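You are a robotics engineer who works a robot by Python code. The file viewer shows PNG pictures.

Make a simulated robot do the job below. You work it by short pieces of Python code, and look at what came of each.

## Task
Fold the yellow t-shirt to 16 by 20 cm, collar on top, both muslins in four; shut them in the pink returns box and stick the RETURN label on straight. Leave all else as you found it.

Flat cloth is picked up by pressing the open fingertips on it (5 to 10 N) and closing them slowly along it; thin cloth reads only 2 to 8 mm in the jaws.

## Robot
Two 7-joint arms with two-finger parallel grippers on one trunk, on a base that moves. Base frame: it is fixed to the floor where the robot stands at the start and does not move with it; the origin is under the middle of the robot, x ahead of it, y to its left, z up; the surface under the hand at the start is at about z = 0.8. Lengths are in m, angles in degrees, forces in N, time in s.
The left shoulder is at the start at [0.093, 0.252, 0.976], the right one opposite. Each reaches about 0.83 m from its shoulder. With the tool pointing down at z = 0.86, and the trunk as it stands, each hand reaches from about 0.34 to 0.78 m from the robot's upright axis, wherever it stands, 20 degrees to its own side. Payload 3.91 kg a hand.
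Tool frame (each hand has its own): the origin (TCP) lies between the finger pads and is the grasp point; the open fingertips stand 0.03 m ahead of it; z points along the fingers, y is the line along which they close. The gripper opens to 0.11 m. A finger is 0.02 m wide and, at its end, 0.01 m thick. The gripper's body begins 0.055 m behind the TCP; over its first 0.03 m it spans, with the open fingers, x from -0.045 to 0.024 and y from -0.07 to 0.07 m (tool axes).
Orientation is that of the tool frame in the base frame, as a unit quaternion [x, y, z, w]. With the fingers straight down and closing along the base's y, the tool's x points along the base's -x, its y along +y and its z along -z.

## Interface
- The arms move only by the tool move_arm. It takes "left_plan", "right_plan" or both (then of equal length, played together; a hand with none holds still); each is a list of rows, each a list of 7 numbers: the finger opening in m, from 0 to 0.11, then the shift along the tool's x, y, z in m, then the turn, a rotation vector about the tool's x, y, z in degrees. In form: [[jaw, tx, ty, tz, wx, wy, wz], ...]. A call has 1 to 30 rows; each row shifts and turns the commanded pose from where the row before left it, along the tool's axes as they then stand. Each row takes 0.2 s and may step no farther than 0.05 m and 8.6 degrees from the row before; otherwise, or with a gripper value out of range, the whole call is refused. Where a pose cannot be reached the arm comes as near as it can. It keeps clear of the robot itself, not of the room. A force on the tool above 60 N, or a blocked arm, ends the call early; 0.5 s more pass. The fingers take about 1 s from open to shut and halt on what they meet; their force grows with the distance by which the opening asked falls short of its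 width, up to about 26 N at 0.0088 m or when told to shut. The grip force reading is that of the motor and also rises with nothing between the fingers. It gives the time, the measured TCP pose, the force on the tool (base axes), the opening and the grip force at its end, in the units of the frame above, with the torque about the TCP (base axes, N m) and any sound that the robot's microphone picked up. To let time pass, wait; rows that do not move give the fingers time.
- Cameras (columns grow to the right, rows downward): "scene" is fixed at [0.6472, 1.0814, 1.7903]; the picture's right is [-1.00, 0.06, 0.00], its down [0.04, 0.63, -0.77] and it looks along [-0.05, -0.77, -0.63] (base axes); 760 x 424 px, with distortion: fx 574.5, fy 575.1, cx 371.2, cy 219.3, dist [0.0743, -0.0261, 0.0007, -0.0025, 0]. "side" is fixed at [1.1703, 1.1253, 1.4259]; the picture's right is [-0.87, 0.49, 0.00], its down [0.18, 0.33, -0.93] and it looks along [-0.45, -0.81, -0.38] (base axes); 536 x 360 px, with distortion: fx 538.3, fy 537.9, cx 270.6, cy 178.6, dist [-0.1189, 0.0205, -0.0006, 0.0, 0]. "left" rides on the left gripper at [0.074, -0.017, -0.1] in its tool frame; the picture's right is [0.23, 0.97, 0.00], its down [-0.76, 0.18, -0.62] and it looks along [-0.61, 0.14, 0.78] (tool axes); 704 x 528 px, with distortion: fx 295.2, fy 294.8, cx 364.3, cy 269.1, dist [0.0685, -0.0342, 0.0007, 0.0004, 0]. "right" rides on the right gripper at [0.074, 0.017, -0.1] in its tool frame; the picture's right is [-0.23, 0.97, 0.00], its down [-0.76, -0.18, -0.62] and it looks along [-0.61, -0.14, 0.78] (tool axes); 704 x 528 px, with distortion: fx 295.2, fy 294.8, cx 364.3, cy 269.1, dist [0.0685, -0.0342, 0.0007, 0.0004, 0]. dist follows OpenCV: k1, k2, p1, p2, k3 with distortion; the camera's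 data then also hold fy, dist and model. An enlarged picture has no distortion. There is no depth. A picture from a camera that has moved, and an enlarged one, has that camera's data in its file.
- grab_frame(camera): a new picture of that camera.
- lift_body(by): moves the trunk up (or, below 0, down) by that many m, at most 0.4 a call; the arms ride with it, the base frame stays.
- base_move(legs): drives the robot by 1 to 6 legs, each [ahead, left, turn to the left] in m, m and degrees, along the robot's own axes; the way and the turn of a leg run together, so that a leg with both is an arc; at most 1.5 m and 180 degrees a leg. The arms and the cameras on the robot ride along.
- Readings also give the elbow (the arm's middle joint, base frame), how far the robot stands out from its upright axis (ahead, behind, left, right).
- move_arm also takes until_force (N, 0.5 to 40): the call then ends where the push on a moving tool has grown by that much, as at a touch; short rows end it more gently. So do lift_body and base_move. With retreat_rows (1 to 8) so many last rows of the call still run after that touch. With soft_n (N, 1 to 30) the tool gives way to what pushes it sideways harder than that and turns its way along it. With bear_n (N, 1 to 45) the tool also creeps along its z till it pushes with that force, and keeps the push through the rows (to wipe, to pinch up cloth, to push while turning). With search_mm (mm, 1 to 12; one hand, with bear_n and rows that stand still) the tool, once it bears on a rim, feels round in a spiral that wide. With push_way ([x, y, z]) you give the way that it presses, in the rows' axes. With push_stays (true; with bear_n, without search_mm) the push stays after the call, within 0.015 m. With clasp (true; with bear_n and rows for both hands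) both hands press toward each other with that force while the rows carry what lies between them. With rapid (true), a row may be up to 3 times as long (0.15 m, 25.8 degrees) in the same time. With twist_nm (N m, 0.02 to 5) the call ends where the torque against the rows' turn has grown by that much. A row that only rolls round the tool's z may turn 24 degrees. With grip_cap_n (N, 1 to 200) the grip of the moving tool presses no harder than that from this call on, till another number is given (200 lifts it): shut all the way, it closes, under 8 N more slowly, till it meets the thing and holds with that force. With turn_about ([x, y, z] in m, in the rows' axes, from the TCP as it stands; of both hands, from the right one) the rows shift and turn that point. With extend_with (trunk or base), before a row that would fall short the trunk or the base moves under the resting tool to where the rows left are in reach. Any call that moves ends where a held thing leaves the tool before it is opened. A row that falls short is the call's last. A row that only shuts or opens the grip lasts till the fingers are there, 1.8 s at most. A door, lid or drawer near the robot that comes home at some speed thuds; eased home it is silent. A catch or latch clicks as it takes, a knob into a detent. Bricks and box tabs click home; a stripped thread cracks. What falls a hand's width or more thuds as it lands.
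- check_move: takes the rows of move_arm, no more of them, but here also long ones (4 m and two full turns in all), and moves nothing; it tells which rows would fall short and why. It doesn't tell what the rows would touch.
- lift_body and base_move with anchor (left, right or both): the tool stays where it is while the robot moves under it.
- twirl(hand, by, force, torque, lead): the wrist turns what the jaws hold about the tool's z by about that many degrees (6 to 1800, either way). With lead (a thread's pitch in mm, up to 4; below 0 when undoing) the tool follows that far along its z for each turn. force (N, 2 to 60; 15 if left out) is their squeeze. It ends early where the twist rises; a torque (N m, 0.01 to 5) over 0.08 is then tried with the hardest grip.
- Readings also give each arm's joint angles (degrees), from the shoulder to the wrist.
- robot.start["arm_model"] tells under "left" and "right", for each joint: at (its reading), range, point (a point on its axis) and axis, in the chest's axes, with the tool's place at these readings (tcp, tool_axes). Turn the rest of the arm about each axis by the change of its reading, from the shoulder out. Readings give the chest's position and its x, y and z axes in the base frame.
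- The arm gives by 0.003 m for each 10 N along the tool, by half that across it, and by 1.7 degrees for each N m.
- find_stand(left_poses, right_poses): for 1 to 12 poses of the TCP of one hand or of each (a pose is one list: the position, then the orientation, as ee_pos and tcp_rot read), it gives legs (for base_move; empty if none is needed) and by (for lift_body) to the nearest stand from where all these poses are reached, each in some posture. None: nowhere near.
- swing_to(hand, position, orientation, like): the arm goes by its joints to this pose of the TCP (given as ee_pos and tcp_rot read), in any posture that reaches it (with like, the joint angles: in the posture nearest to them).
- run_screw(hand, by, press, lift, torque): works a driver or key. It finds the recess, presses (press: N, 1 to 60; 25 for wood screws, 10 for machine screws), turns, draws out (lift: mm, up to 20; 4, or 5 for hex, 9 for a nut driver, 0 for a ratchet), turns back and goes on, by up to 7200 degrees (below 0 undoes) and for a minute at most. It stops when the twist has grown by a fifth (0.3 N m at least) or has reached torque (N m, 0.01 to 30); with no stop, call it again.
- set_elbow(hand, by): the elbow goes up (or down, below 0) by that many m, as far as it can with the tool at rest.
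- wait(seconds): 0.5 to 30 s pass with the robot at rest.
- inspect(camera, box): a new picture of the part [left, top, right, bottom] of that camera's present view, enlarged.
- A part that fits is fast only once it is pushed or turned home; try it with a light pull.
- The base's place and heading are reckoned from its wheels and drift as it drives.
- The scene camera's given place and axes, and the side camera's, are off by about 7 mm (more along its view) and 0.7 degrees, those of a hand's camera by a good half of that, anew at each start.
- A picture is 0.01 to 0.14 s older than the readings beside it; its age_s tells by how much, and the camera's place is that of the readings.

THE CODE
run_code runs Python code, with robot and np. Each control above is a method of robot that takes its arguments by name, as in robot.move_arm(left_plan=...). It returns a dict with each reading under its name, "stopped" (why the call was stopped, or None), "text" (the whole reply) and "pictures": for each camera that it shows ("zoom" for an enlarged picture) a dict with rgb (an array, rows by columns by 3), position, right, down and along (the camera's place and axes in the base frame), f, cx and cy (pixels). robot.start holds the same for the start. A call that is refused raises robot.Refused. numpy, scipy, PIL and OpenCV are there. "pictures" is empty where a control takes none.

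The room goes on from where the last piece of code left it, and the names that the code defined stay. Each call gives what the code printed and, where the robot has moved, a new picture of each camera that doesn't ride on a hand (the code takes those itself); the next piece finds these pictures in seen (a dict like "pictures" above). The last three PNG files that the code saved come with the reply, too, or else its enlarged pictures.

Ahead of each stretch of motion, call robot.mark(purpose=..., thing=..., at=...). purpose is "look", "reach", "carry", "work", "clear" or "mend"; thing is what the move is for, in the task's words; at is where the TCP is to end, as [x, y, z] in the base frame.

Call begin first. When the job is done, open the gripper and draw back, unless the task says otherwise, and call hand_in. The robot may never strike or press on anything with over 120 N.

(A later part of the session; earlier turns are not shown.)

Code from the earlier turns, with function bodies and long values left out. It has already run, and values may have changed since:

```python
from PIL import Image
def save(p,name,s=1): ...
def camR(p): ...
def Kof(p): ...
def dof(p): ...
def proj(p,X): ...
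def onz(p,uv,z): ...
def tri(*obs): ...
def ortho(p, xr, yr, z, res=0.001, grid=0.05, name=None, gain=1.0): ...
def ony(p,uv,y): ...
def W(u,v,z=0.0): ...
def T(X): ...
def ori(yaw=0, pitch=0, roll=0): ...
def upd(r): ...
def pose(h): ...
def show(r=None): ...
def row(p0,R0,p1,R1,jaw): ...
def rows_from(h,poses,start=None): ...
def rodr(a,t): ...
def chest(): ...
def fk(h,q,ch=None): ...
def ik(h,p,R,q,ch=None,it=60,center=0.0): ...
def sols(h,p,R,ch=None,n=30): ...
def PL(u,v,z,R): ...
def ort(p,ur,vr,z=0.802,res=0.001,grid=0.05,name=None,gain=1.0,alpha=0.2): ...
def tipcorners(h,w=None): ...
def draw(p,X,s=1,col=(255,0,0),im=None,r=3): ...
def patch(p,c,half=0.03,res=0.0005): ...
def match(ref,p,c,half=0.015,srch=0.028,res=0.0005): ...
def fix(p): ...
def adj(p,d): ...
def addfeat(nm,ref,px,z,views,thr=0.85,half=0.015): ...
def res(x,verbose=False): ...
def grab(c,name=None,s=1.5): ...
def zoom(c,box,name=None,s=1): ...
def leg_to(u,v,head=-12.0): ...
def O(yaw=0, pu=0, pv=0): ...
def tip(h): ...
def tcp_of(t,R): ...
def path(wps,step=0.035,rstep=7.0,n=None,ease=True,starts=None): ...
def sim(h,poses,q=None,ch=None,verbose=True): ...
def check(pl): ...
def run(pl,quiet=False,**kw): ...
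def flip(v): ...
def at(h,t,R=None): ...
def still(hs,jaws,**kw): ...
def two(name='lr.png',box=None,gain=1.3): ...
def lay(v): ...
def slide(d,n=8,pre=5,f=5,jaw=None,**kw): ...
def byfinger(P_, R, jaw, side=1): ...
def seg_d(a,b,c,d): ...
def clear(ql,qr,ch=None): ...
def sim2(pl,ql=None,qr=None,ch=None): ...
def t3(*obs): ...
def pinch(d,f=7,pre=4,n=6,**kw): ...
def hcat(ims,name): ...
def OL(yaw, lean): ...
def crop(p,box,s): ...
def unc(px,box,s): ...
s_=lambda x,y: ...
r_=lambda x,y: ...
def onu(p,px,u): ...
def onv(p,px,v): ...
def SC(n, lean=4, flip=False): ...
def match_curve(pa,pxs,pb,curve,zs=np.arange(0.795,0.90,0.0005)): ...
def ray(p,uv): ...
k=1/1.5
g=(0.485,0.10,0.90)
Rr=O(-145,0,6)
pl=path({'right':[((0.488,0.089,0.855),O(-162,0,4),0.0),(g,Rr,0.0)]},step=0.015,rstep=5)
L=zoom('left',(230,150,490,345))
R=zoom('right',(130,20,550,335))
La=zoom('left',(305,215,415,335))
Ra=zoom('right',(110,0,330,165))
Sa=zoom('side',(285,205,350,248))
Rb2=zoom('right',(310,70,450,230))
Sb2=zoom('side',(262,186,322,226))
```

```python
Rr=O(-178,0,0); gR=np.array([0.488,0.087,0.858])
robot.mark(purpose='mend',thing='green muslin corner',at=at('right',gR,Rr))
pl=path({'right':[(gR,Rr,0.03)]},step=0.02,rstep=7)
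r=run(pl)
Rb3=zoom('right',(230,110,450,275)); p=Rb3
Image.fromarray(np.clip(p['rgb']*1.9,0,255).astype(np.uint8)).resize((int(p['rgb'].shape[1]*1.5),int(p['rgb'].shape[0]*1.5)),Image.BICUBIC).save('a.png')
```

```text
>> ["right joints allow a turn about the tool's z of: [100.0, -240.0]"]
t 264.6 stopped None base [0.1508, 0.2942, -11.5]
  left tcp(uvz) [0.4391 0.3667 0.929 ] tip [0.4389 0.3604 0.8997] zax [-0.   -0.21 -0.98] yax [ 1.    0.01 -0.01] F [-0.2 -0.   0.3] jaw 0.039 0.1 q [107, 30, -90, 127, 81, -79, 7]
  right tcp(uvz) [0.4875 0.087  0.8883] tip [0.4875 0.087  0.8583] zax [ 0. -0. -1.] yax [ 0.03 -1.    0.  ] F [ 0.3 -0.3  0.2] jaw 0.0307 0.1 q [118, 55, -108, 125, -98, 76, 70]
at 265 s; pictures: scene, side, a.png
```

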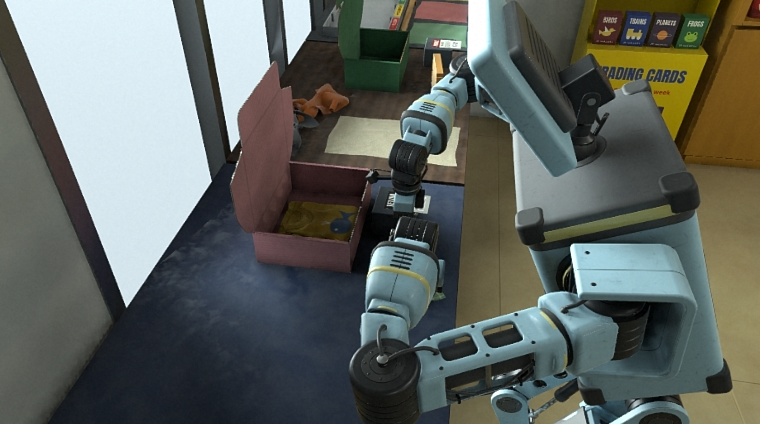

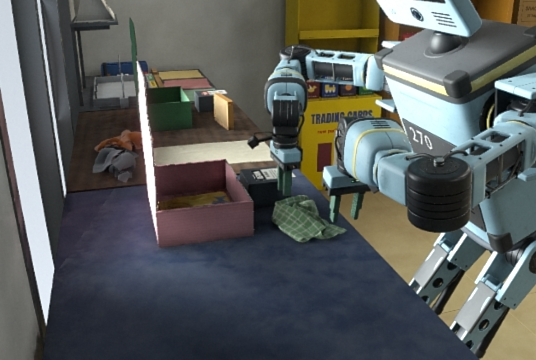

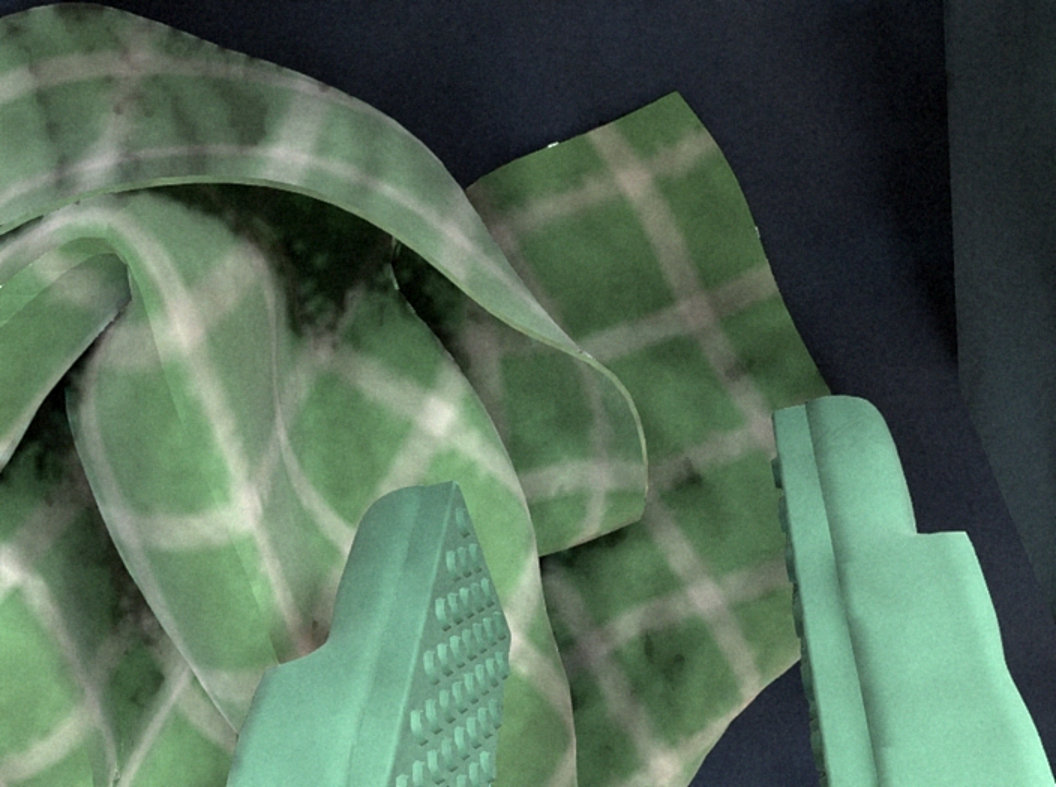

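```python
cur=np.array([(642,518),(647,460),(635,410),(610,375),(578,352),(520,325),(470,295),(400,240),(330,203),(250,182)])*k
E=match_curve(Rb2,[tuple(np.array(p)*k) for p in [(535,607),(575,560),(595,500),(575,428),(552,350),(540,280),(510,210)]],Rb3,cur)
t3((Rb2,(535*k,607*k)),(Rb3,(642*k,518*k)))
t3((Rb2,(575*k,428*k)),(Rb3,(578*k,352*k)))
print('floor crosses'); t3((Rb2,(515*k,565*k)),(Rb3,(598*k,478*k)))
print('fold cross'); t3((Rb2,(443*k,425*k)),(Rb3,(440*k,413*k)))
cur=np.array([(392,280),(440,345),(490,420),(520,490),(540,570),(560,660),(575,750)])*k
E2=match_curve(Rb2,[tuple(np.array(p)*k) for p in [(465,310),(470,400),(462,500),(445,590)]],Rb3,cur)
t3((Rb2,(743*k,318*k)),(Rb3,(678*k,92*k)))
```

```text
(np.float64(356.66666666666663), np.float64(404.66666666666663)) [0.4727 0.0879 0.827 ] px err 0.2 [429. 338.]
(np.float64(383.3333333333333), np.float64(373.3333333333333)) [0.482  0.0858 0.829 ] px err 0.4 [430. 297.]
(np.float64(396.66666666666663), np.float64(333.3333333333333)) [0.4915 0.0872 0.8315] px err 0.5 [412. 256.]
(np.float64(383.3333333333333), np.float64(285.3333333333333)) [0.4994 0.0938 0.8335] px err 0.4 [363. 224.]
(np.float64(368.0), np.float64(233.33333333333331)) [0.5079 0.1007 0.8375] px err 0.2 [307. 192.]
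(np.float64(360.0), np.float64(186.66666666666666)) [0.5149 0.1053 0.8395] px err 0.3 [264. 158.]
(np.float64(340.0), np.float64(140.0)) [0.5206 0.1115 0.841 ] px err 0.3 [211. 132.]
[0.474  0.0882 0.8311] [0.0004, 0.0004]
[0.496  0.0922 0.8271] [0.0018, 0.0018]
floor crosses
[0.4766 0.0928 0.8249] [0.0002, 0.0002]
fold cross
[0.4908 0.1093 0.8278] [0.0004, 0.0004]
(np.float64(310.0), np.float64(206.66666666666666)) [0.5031 0.1122 0.8175] px err 0.4 [263. 189.]
(np.float64(313.3333333333333), np.float64(266.66666666666663)) [0.494  0.1072 0.822 ] px err 0.4 [302. 242.]
(np.float64(308.0), np.float64(333.3333333333333)) [0.4821 0.1032 0.8255] px err 0.3 [338. 305.]
(np.float64(296.66666666666663), np.float64(393.3333333333333)) [0.4732 0.1011 0.8355] px err 0.2 [358. 371.]
[0.5139 0.0755 0.8027] [0.0002, 0.0002]
at 265 s; pictures: none, as the robot has not moved
```

```python
g=(0.4865,0.0875,0.807)
robot.mark(purpose='reach',thing='green muslin corner',at=at('right',g))
pl=path({'right':[(g,None,0.03)]},step=0.012)
r=run(pl,until_force=5)
Rb4=zoom('right',(230,110,450,275)); p=Rb4
Image.fromarray(np.clip(p['rgb']*1.9,0,255).astype(np.uint8)).resize((int(p['rgb'].shape[1]*1.5),int(p['rgb'].shape[0]*1.5)),Image.BICUBIC).save('a.png')
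```

```text
>> ["right joints allow a turn about the tool's z of: [100.0, -240.0]"]
t 267.0 stopped None base [0.1508, 0.2942, -11.5]
  left tcp(uvz) [0.4391 0.3668 0.9289] tip [0.439  0.3605 0.8996] zax [-0.   -0.21 -0.98] yax [ 1.    0.01 -0.01] F [-0.2 -0.   0. ] jaw 0.039 0.0 q [107, 30, -90, 127, 81, -79, 7]
  right tcp(uvz) [0.4868 0.0883 0.8368] tip [0.4868 0.0883 0.8068] zax [ 0. -0. -1.] yax [ 0.03 -1.    0.  ] F [ 0.  -0.1  1.1] jaw 0.0304 0.0 q [111, 53, -110, 122, -105, 72, 71]
at 267 s; pictures: scene, side, a.png
```

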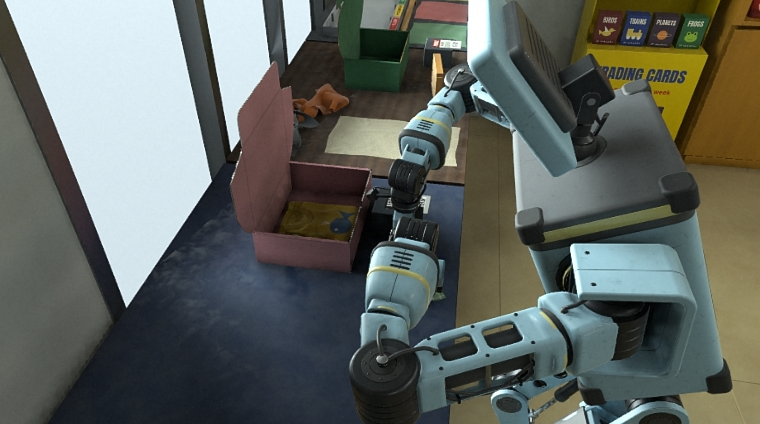

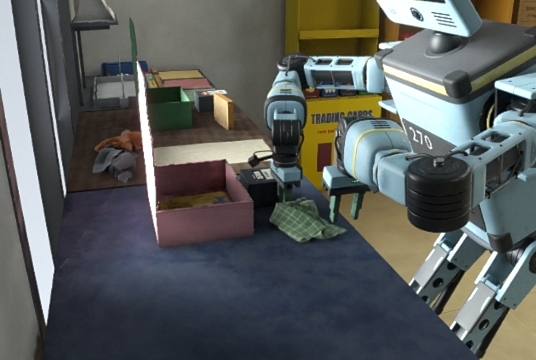

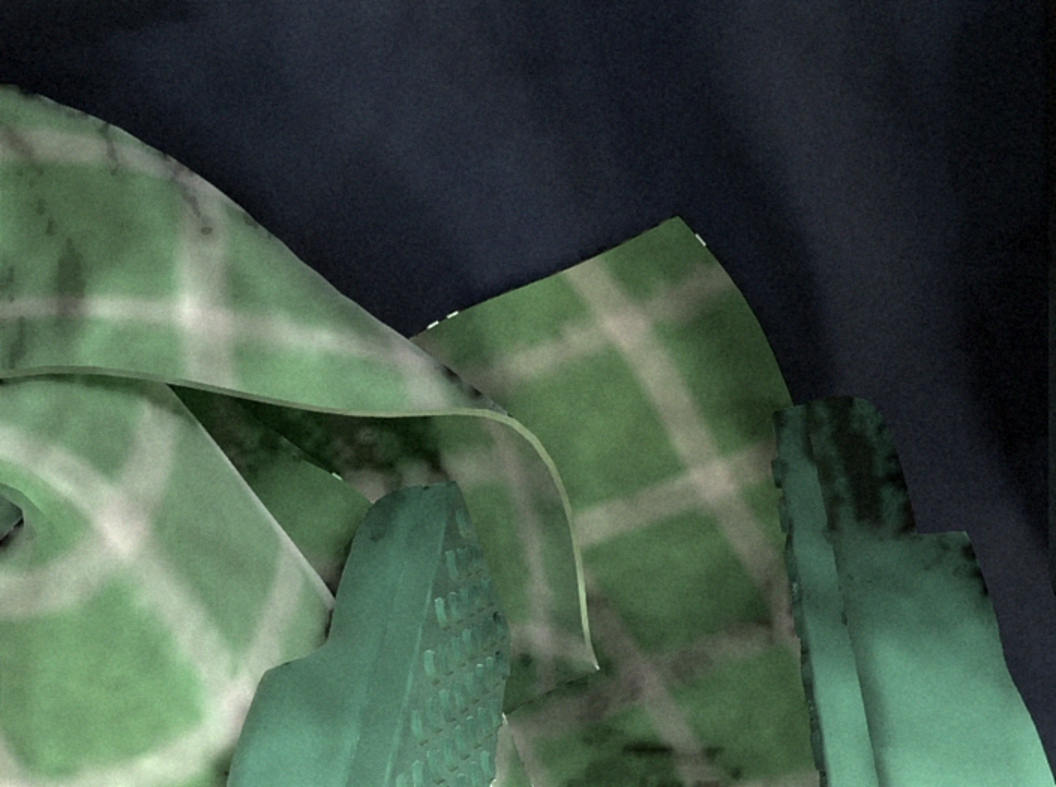

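```python
robot.mark(purpose='work',thing='green muslin corner',at=at('right',(0.4865,0.1035,0.807)))
r=pinch({'right':(-0.0005,0.0155,0)},f=0,n=7)
Rb4=zoom('right',(230,110,450,275)); p=Rb4
Image.fromarray(np.clip(p['rgb']*1.9,0,255).astype(np.uint8)).resize((int(p['rgb'].shape[1]*1.5),int(p['rgb'].shape[0]*1.5)),Image.BICUBIC).save('a.png')
```

```text
t 269.1 stopped None base [0.1508, 0.2942, -11.5]
  left tcp(uvz) [0.4391 0.3668 0.9289] tip [0.439  0.3605 0.8996] zax [-0.   -0.21 -0.98] yax [ 1.    0.01 -0.01] F [-0.4  0.1  0.1] jaw 0.039 0.1 q [107, 30, -90, 127, 81, -79, 7]
  right tcp(uvz) [0.4861 0.1027 0.8372] tip [0.4861 0.1027 0.8072] zax [ 0. -0. -1.] yax [ 0.03 -1.    0.  ] F [ 0.3 -0.6  1.2] jaw 0.0018 26.4 q [112, 50, -111, 122, -105, 72, 73]
at 269 s; pictures: scene, side, a.png
```

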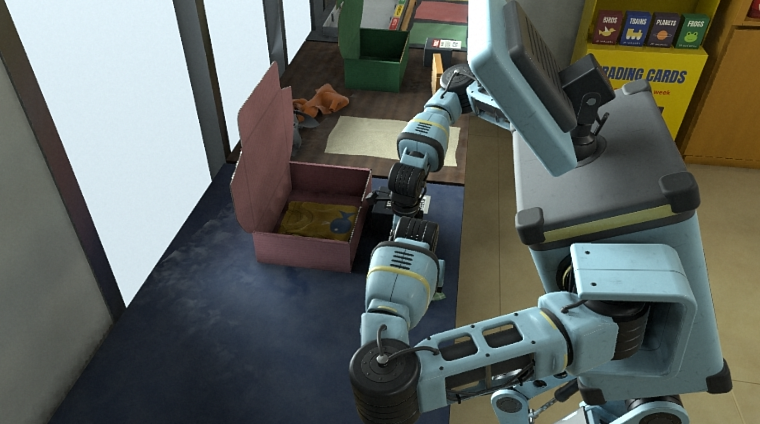

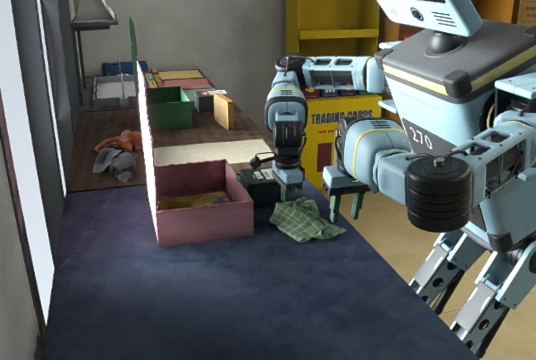

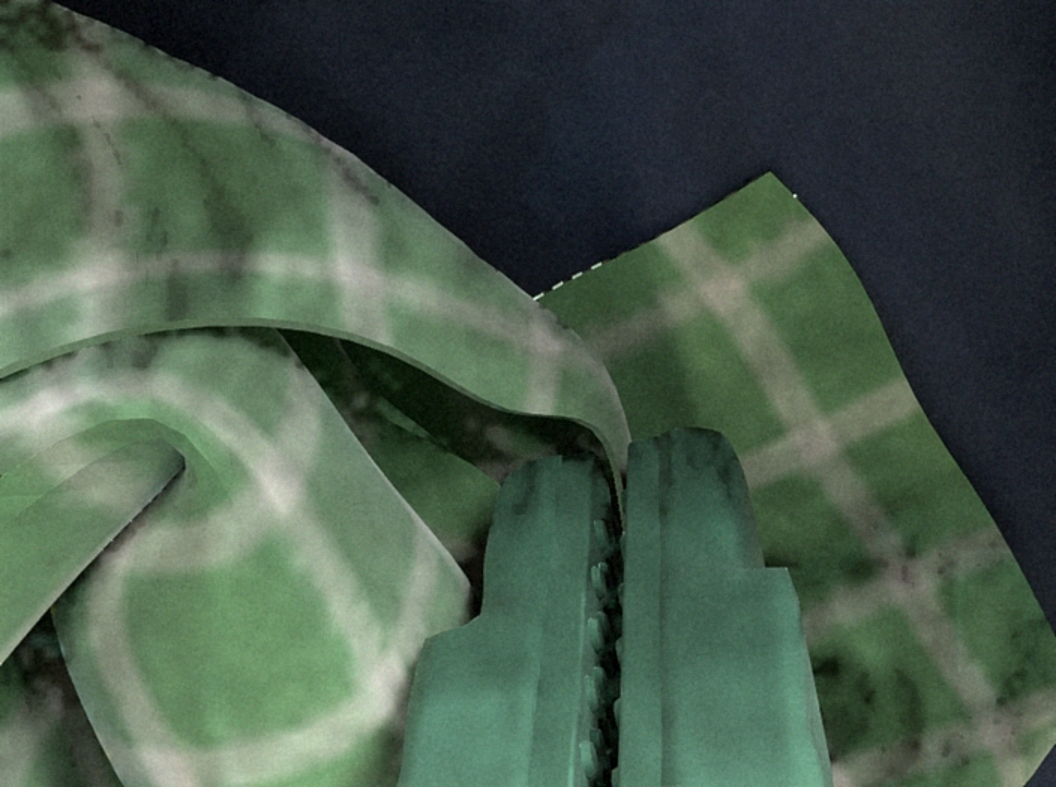

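```python
gR=(0.50,0.25,1.12); Rr=O(-90,0,30); gL=(0.48,0.43,0.95); Rl=O(-90,0,-45)
pl=path({'right':[((0.492,0.102,0.86),O(-172,0,2),0.0),((0.505,0.14,0.97),O(-135,0,12),0.0),(gR,Rr,0.0)],
 'left':[((0.443,0.37,0.905),O(-90,0,-16),0.04),((0.46,0.40,0.925),O(-90,0,-30),0.04),(gL,Rl,0.04)]},step=0.028,rstep=6.5)
print(len(pl['left'])); A_,B_=sim2(pl); r=robot.check_move(**{h+'_plan':rows_from(h,p)[:30] for h,p in pl.items()}); print(r['text'])
```

```text
17
left maxerr 0.0000 at 1 min margin 13 at 7 qmin [ 86.  31. -90. 127.  81. -78. -31.] qmax [107.  60. -66. 131. 100. -58.   6.] elbow zmin 1.07
right maxerr 0.0000 at 2 min margin 19 at 3 qmin [ 109.   43. -105.  116. -104.   75.  -12.] qmax [124.  56. -72. 125. -66.  83.  70.] elbow zmin 1.12
clear min 0.172 at 0 of 17
every row is in reach
at 269 s; pictures: scene, side
```

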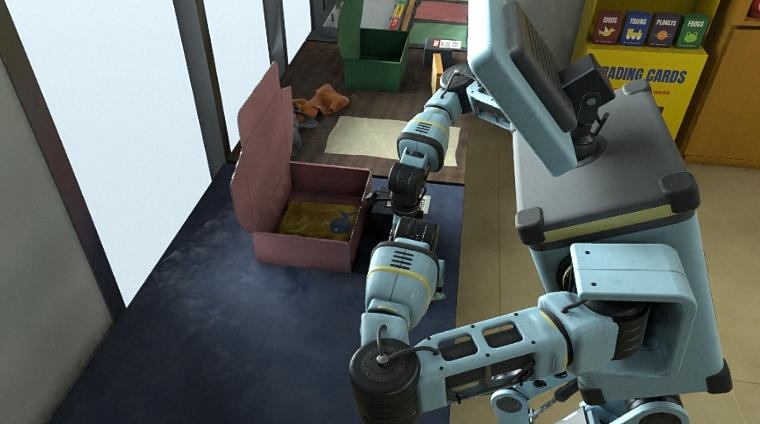

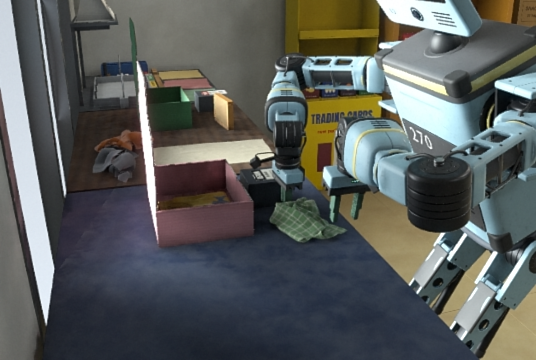

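```python
pl=path({'right':[((0.492,0.102,0.86),O(-172,0,2),0.0),((0.505,0.14,0.97),O(-135,0,12),0.0),(gR,Rr,0.0)],
 'left':[((0.443,0.37,0.905),O(-90,0,-16),0.04),((0.46,0.40,0.925),O(-90,0,-30),0.04),(gL,Rl,0.04)]},step=0.02,rstep=5)
robot.mark(purpose='work',thing='green muslin (unfurl)',at=at('right',gR,Rr))
r=run(pl)
L,R=two()
Sa=zoom('side',(200,60,440,260),'c.png',1.5)
```

```text
>> ["left joints allow a turn about the tool's z of: [140.0, -210.0]", "right joints allow a turn about the tool's z of: [210.0, -160.0]"]
t 274.2 stopped None base [0.1508, 0.2941, -11.5]
  left tcp(uvz) [0.4807 0.4501 0.9712] tip [0.4807 0.4288 0.95  ] zax [ 0.   -0.71 -0.71] yax [ 1. -0.  0.] F [-0.8 -0.3 -0.3] jaw 0.039 0.0 q [94, 61, -76, 127, 102, -53, -32]
  right tcp(uvz) [0.5001 0.2359 1.1454] tip [0.5    0.2508 1.1194] zax [-0.    0.5  -0.87] yax [ 1.    0.01 -0.  ] F [ 0.3 -0.3 -0.2] jaw 0.0018 26.4 q [130, 44, -79, 116, -63, 75, -15]
at 276 s; pictures: scene, side, lr.png, c.png
```

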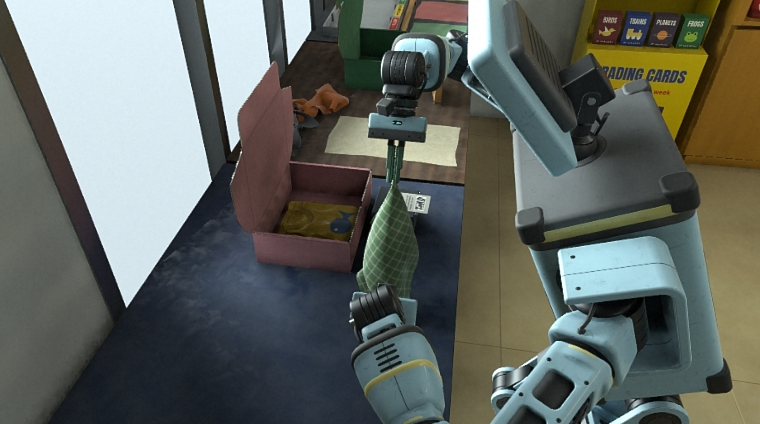

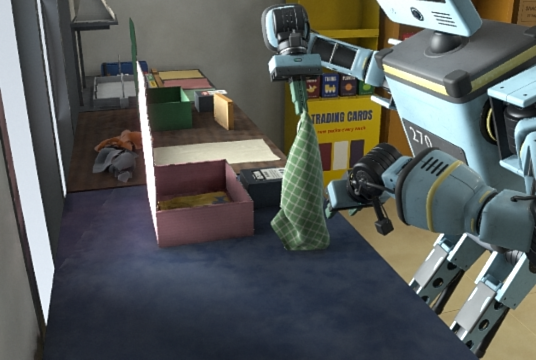

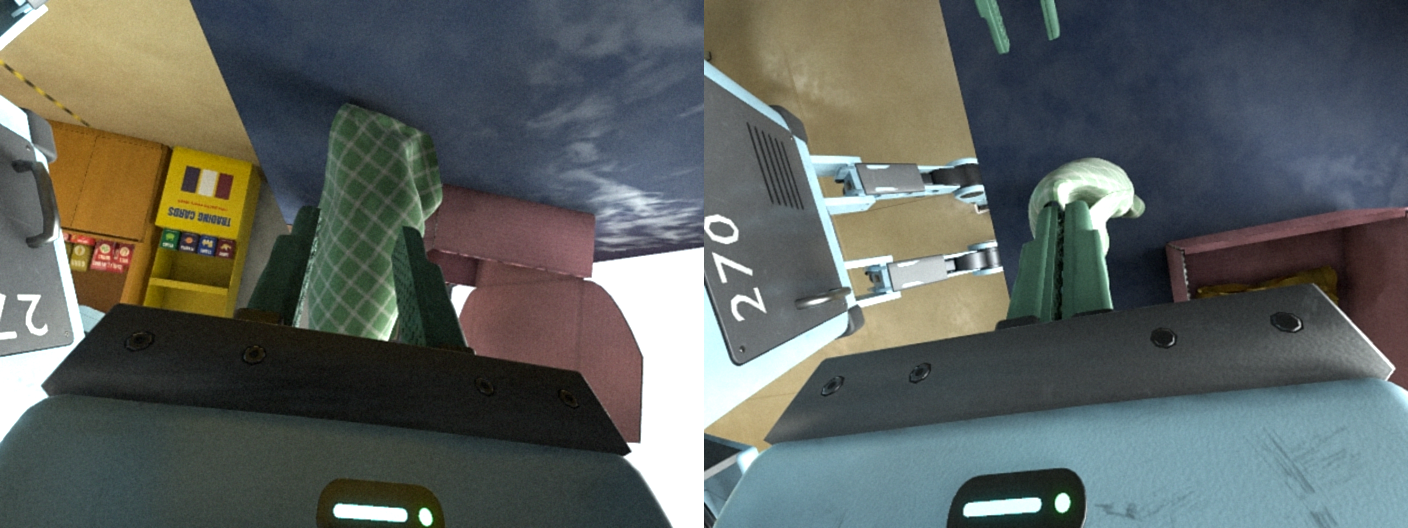

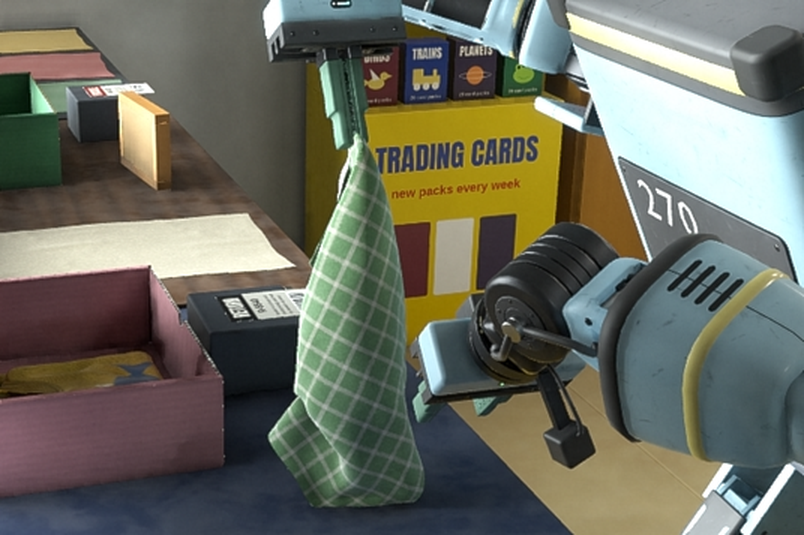

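```python
def up(p,n,g=1.5,s=1.5,rot=False):
    im=Image.fromarray(np.clip(p['rgb']*g,0,255).astype(np.uint8)).resize((int(p['rgb'].shape[1]*s),int(p['rgb'].shape[0]*s)),Image.BICUBIC)
    if n: im.save(n)
    return np.array(im)
La=zoom('left',(240,85,520,345)); Ra=zoom('right',(300,130,470,290)); Sa=zoom('side',(230,110,370,260)); Ca=zoom('scene',(330,170,450,305))
up(La,'a.png',1.8); up(Ra,'b.png',1.0); hcat([up(Sa,None,1.2,2.0)[:,250:850],up(Ca,None,1.3,1.7)[:714,350:950]],'c.png')
```

```text
at 276 s; pictures: a.png, b.png, c.png
```

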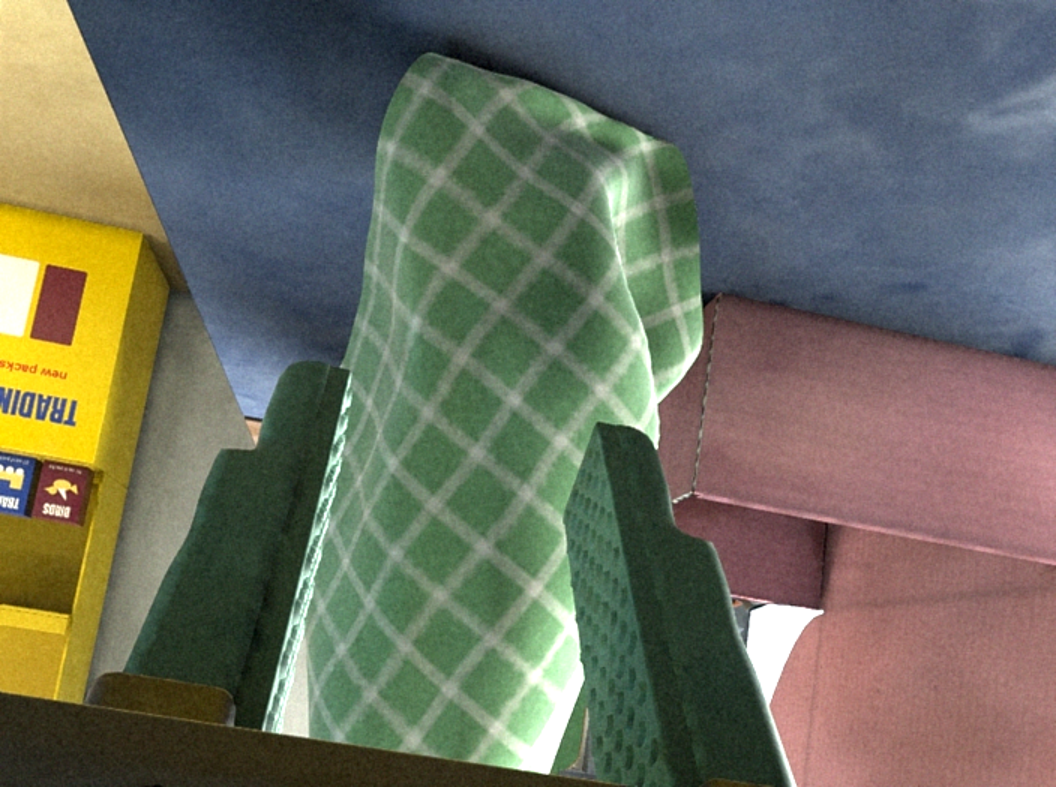

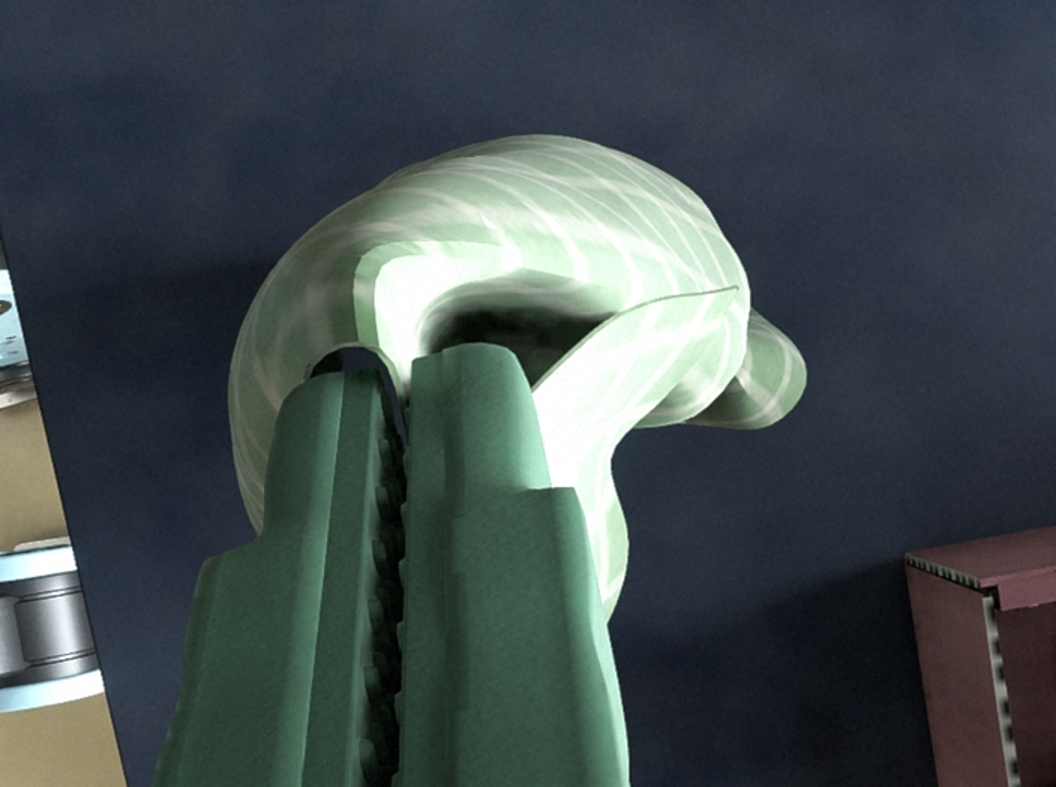

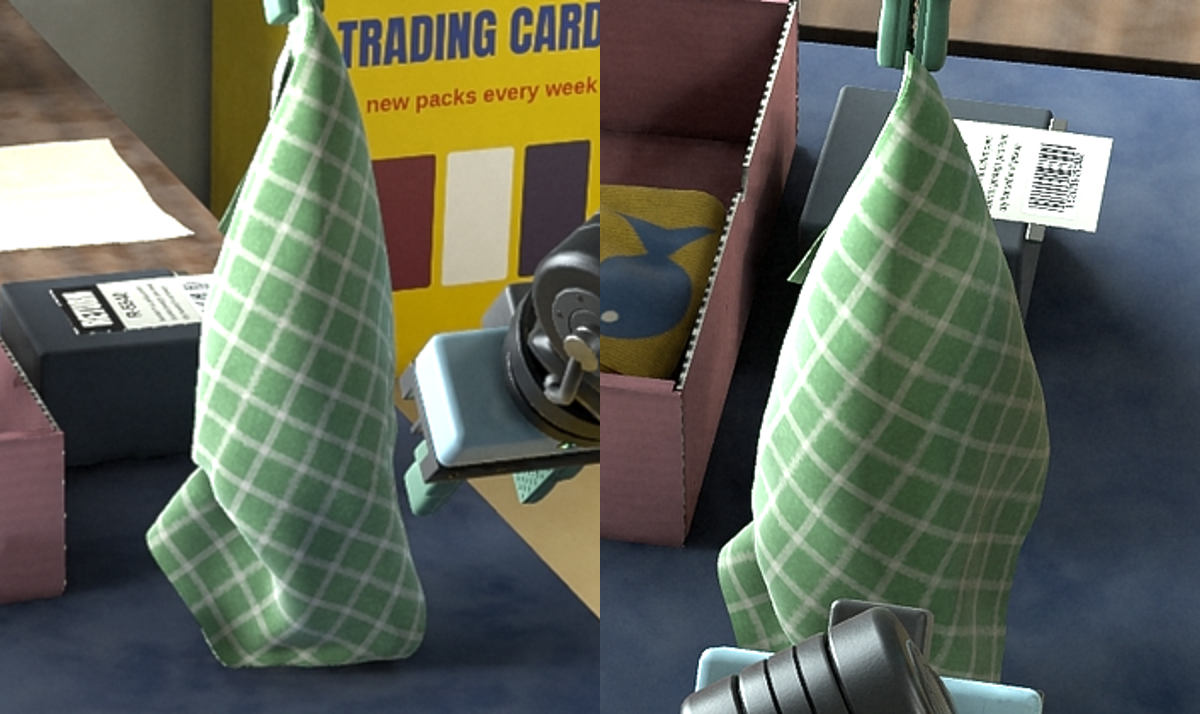

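```python
gR=(0.53,0.28,1.22); Rr=O(-220,25,20); gL=(0.50,0.46,1.02); Rl=O(-90,10,-45)
pl=path({'right':[((0.51,0.26,1.19),O(-130,12,26),0.0),(gR,Rr,0.0)],
 'left':[((0.49,0.445,0.99),O(-90,5,-45),0.04),(gL,Rl,0.04)]},step=0.02,rstep=7)
print(len(pl['left'])); A_,B_=sim2(pl); r=robot.check_move(**{h+'_plan':rows_from(h,p)[:30] for h,p in pl.items()}); print(r['text'])
```

```text
20
left maxerr 0.0000 at 6 min margin 13 at 19 qmin [ 87.  61. -73. 127. 100. -61. -32.] qmax [ 93.  64. -54. 131. 102. -54. -30.] elbow zmin 1.09
right maxerr 0.0000 at 6 min margin 28 at 19 qmin [129.  31. -77. 112. -80.  76. -11.] qmax [141.  43. -70. 116. -64.  87. 126.] elbow zmin 1.23
clear min 0.220 at 0 of 20
every row is in reach
at 276 s; pictures: scene, side
```

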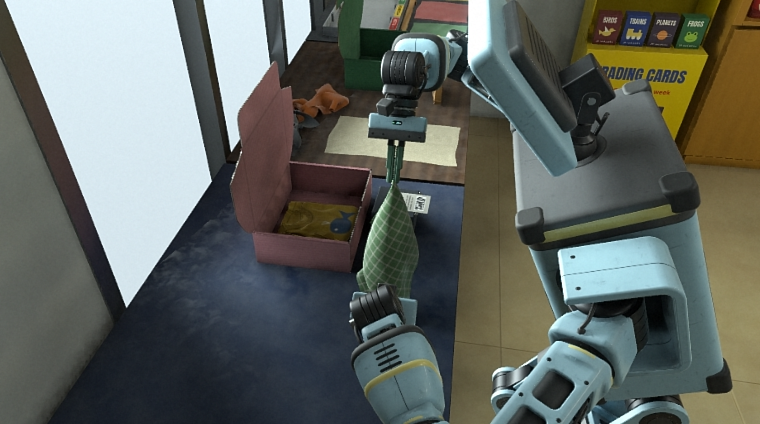

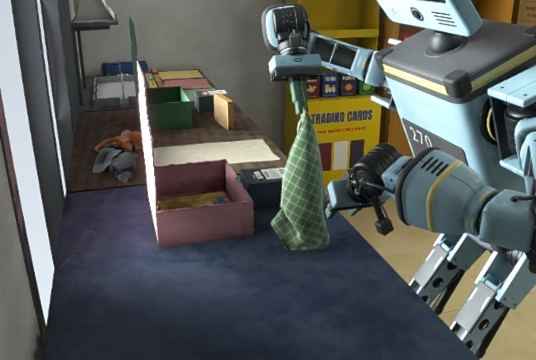

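```python
robot.mark(purpose='work',thing='green muslin (present its corner)',at=at('right',gR,Rr))
r=run(pl)
La=grab('left'); Sa=zoom('side',(200,30,400,270)); Ca=zoom('scene',(300,130,460,340))
up(La,'a.png',1.5); hcat([up(Sa,None,1.2,2.0)[:,220:880],up(Ca,None,1.3,1.7)[:714,350:950]],'c.png')
```

```text
>> ["left joints allow a turn about the tool's z of: [140.0, -200.0]", "right joints allow a turn about the tool's z of: [50.0, -300.0]"]
t 280.7 stopped None base [0.1508, 0.2942, -11.5]
  left tcp(uvz) [0.4949 0.4813 1.0402] tip [0.4997 0.4603 1.0194] zax [ 0.16 -0.7  -0.69] yax [0.99 0.07 0.15] F [-0.1 -0.1  0. ] jaw 0.039 0.1 q [101, 67, -71, 131, 104, -54, -31]
  right tcp(uvz) [0.5175 0.2703 1.2452] tip [0.5301 0.2803 1.2199] zax [ 0.42  0.33 -0.84] yax [-0.53 -0.67 -0.53] F [0.1 0.  0.2] jaw 0.0018 25.7 q [151, 33, -84, 112, -75, 78, 125]
at 282 s; pictures: scene, side, a.png, c.png
```

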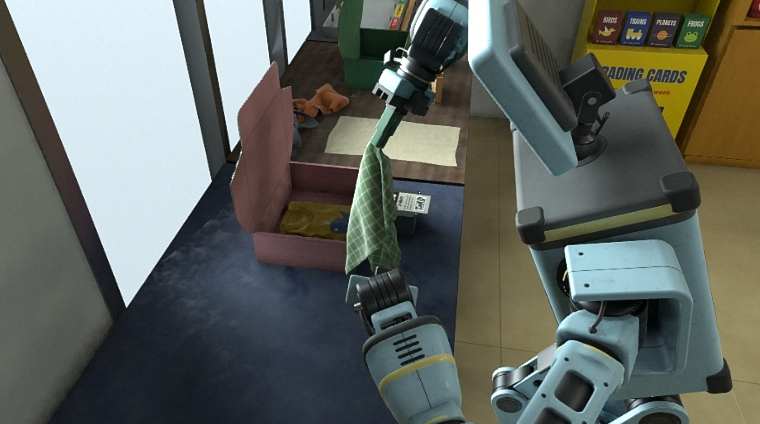

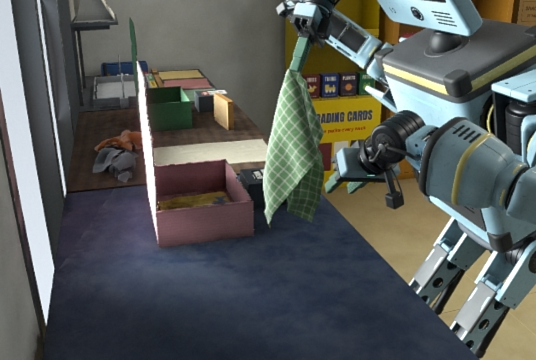

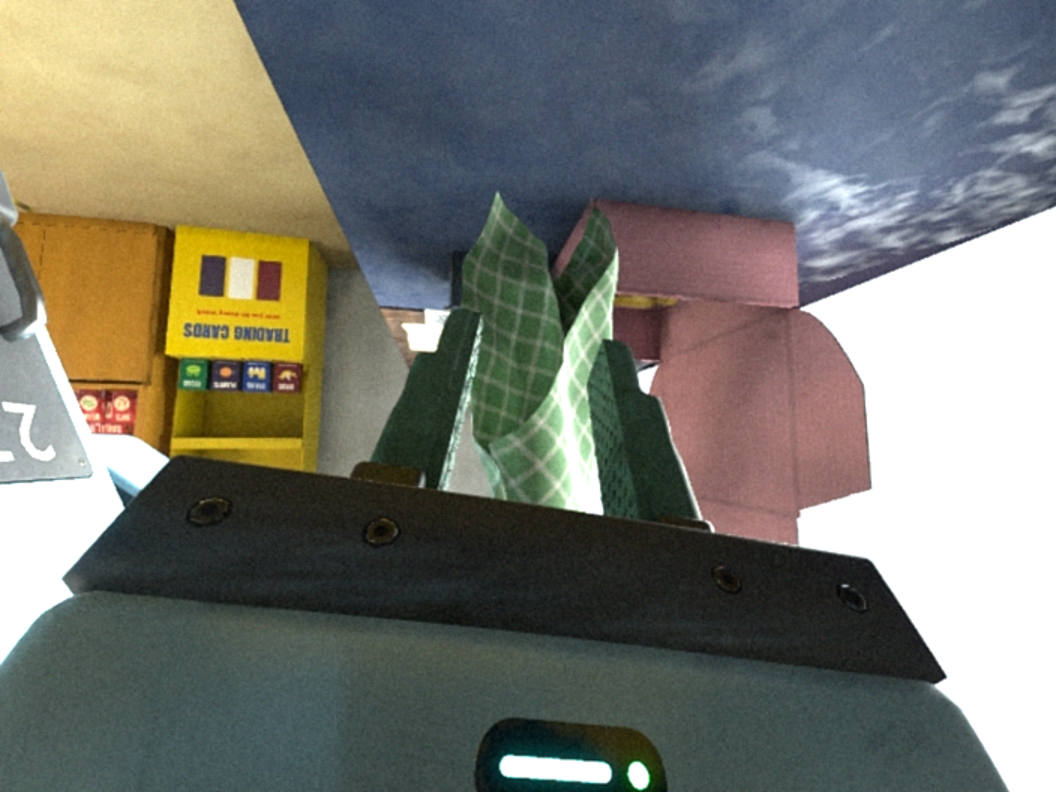

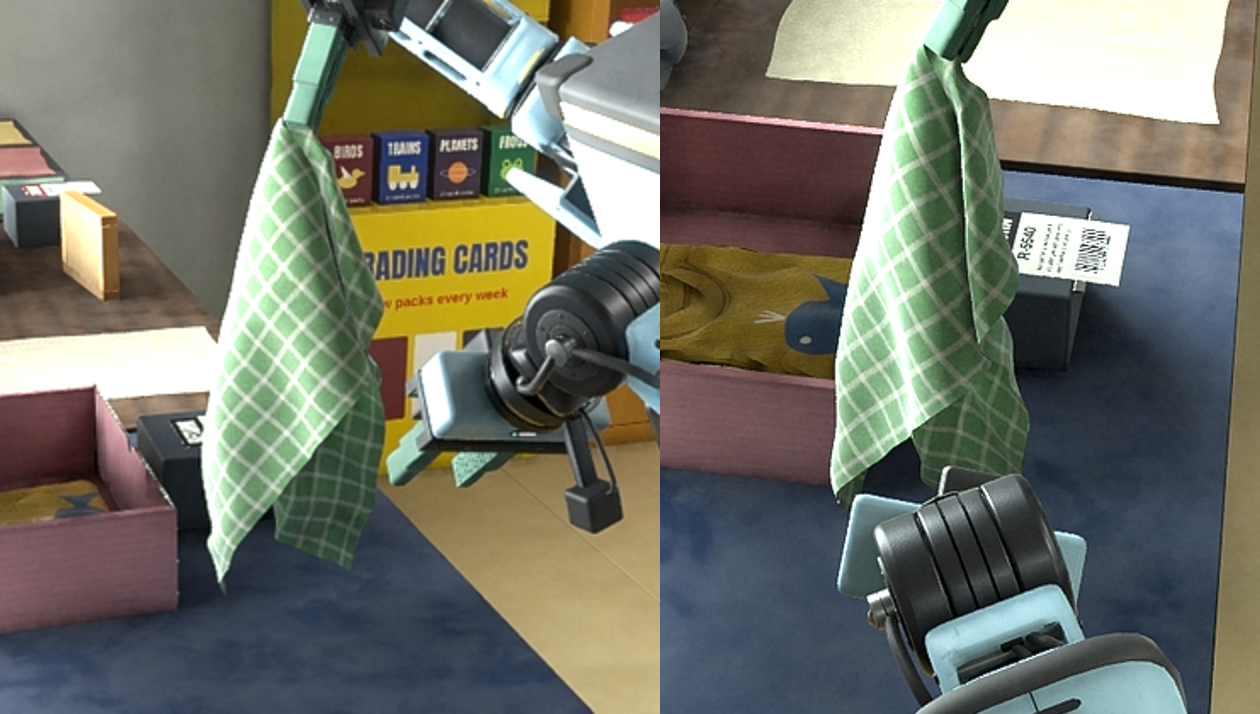

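```python
t3((La,(498/1.5,193/1.5)),(Sa,((350+220)/2,570/2)))
t3((La,(594/1.5,207/1.5)),(Sa,((222+220)/2,590/2)))
Lb=zoom('left',(290,230,420,345)); Sb=zoom('side',(290,90,340,180)); Cb=zoom('scene',(360,175,415,255)); Rb=zoom('right',(250,90,450,300))
up(Lb,'a.png',1.4); hcat([up(Sb,None,1.2,2.0)[:,250:850],up(Cb,None,1.3,1.7)[:714,350:950]],'c.png'); up(Rb,'b.png',1.0);
```

```text
[0.4996 0.3269 0.884 ] [0.0012, 0.0012]
[0.5858 0.2702 0.8512] [0.0007, 0.0007]
at 282 s; pictures: a.png, c.png, b.png
```

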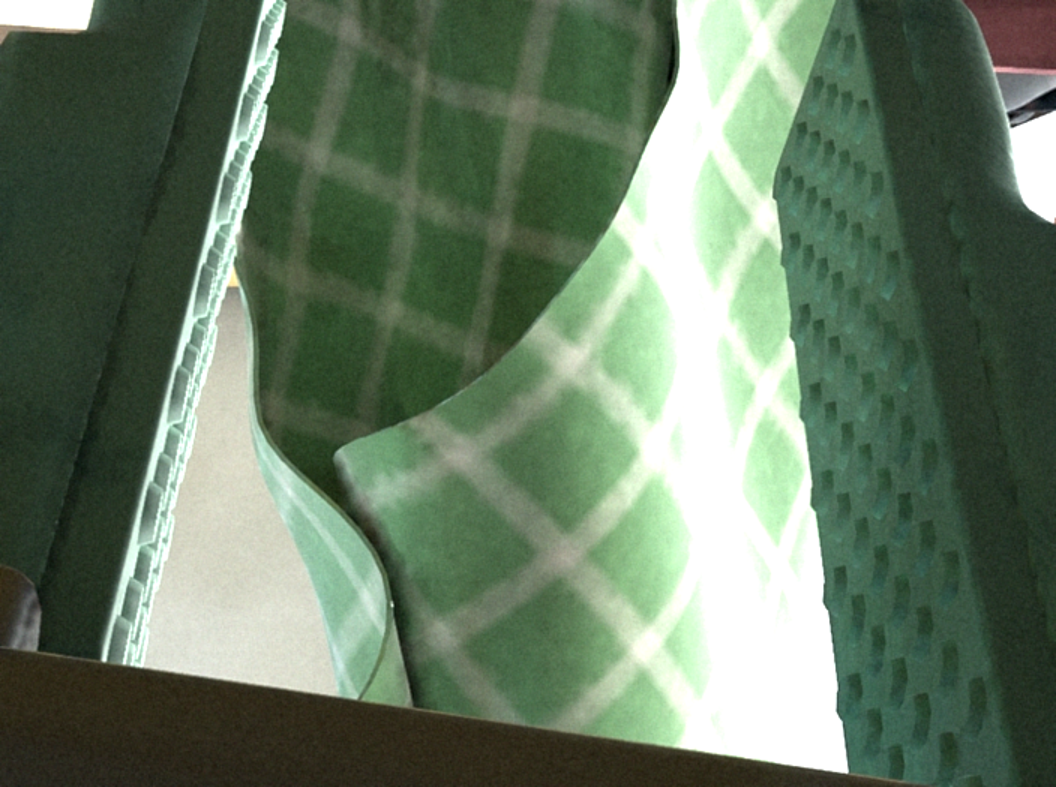

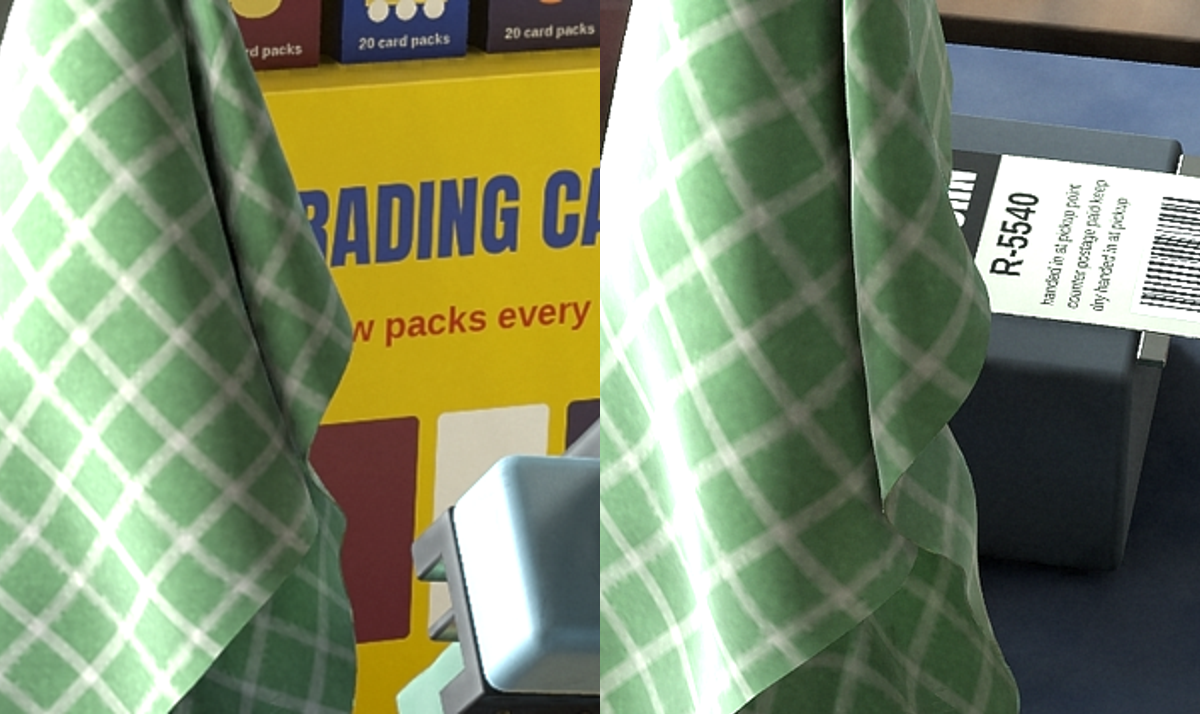

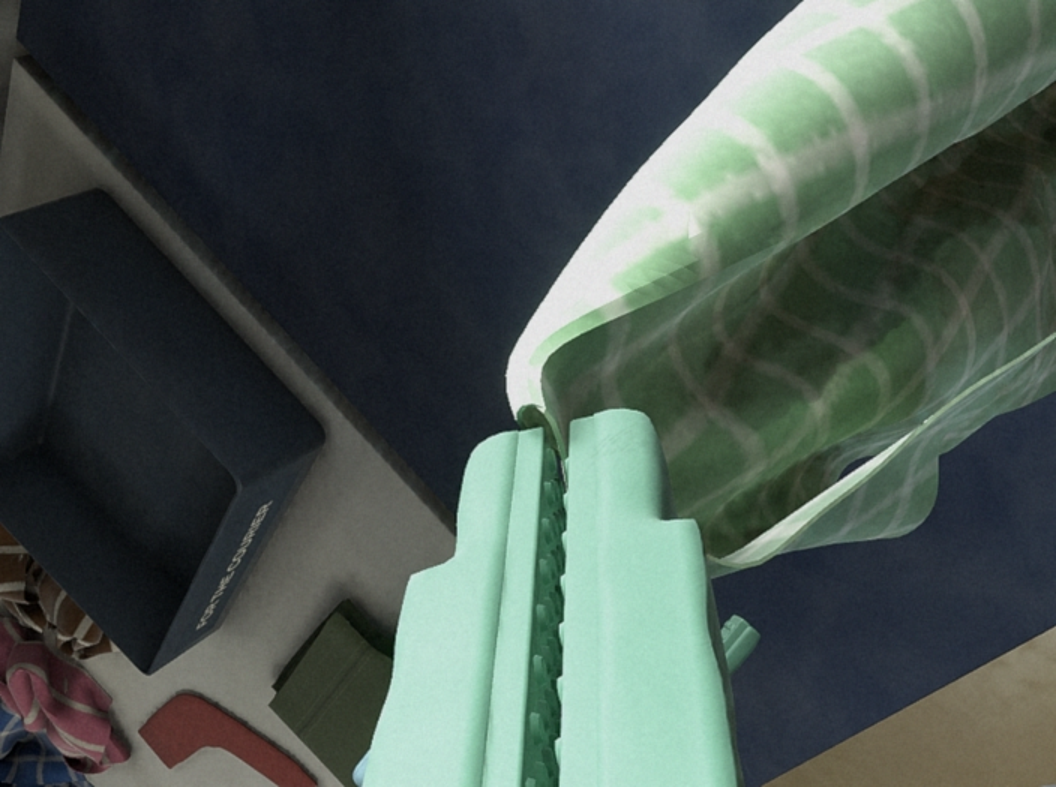

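```python
Lb=zoom('left',(280,115,430,250)); Sb=zoom('side',(255,150,335,235))
up(Lb,'a.png',1.6); up(Sb,'b.png',1.4,2.0);
```

```text
at 282 s; pictures: a.png, b.png
```

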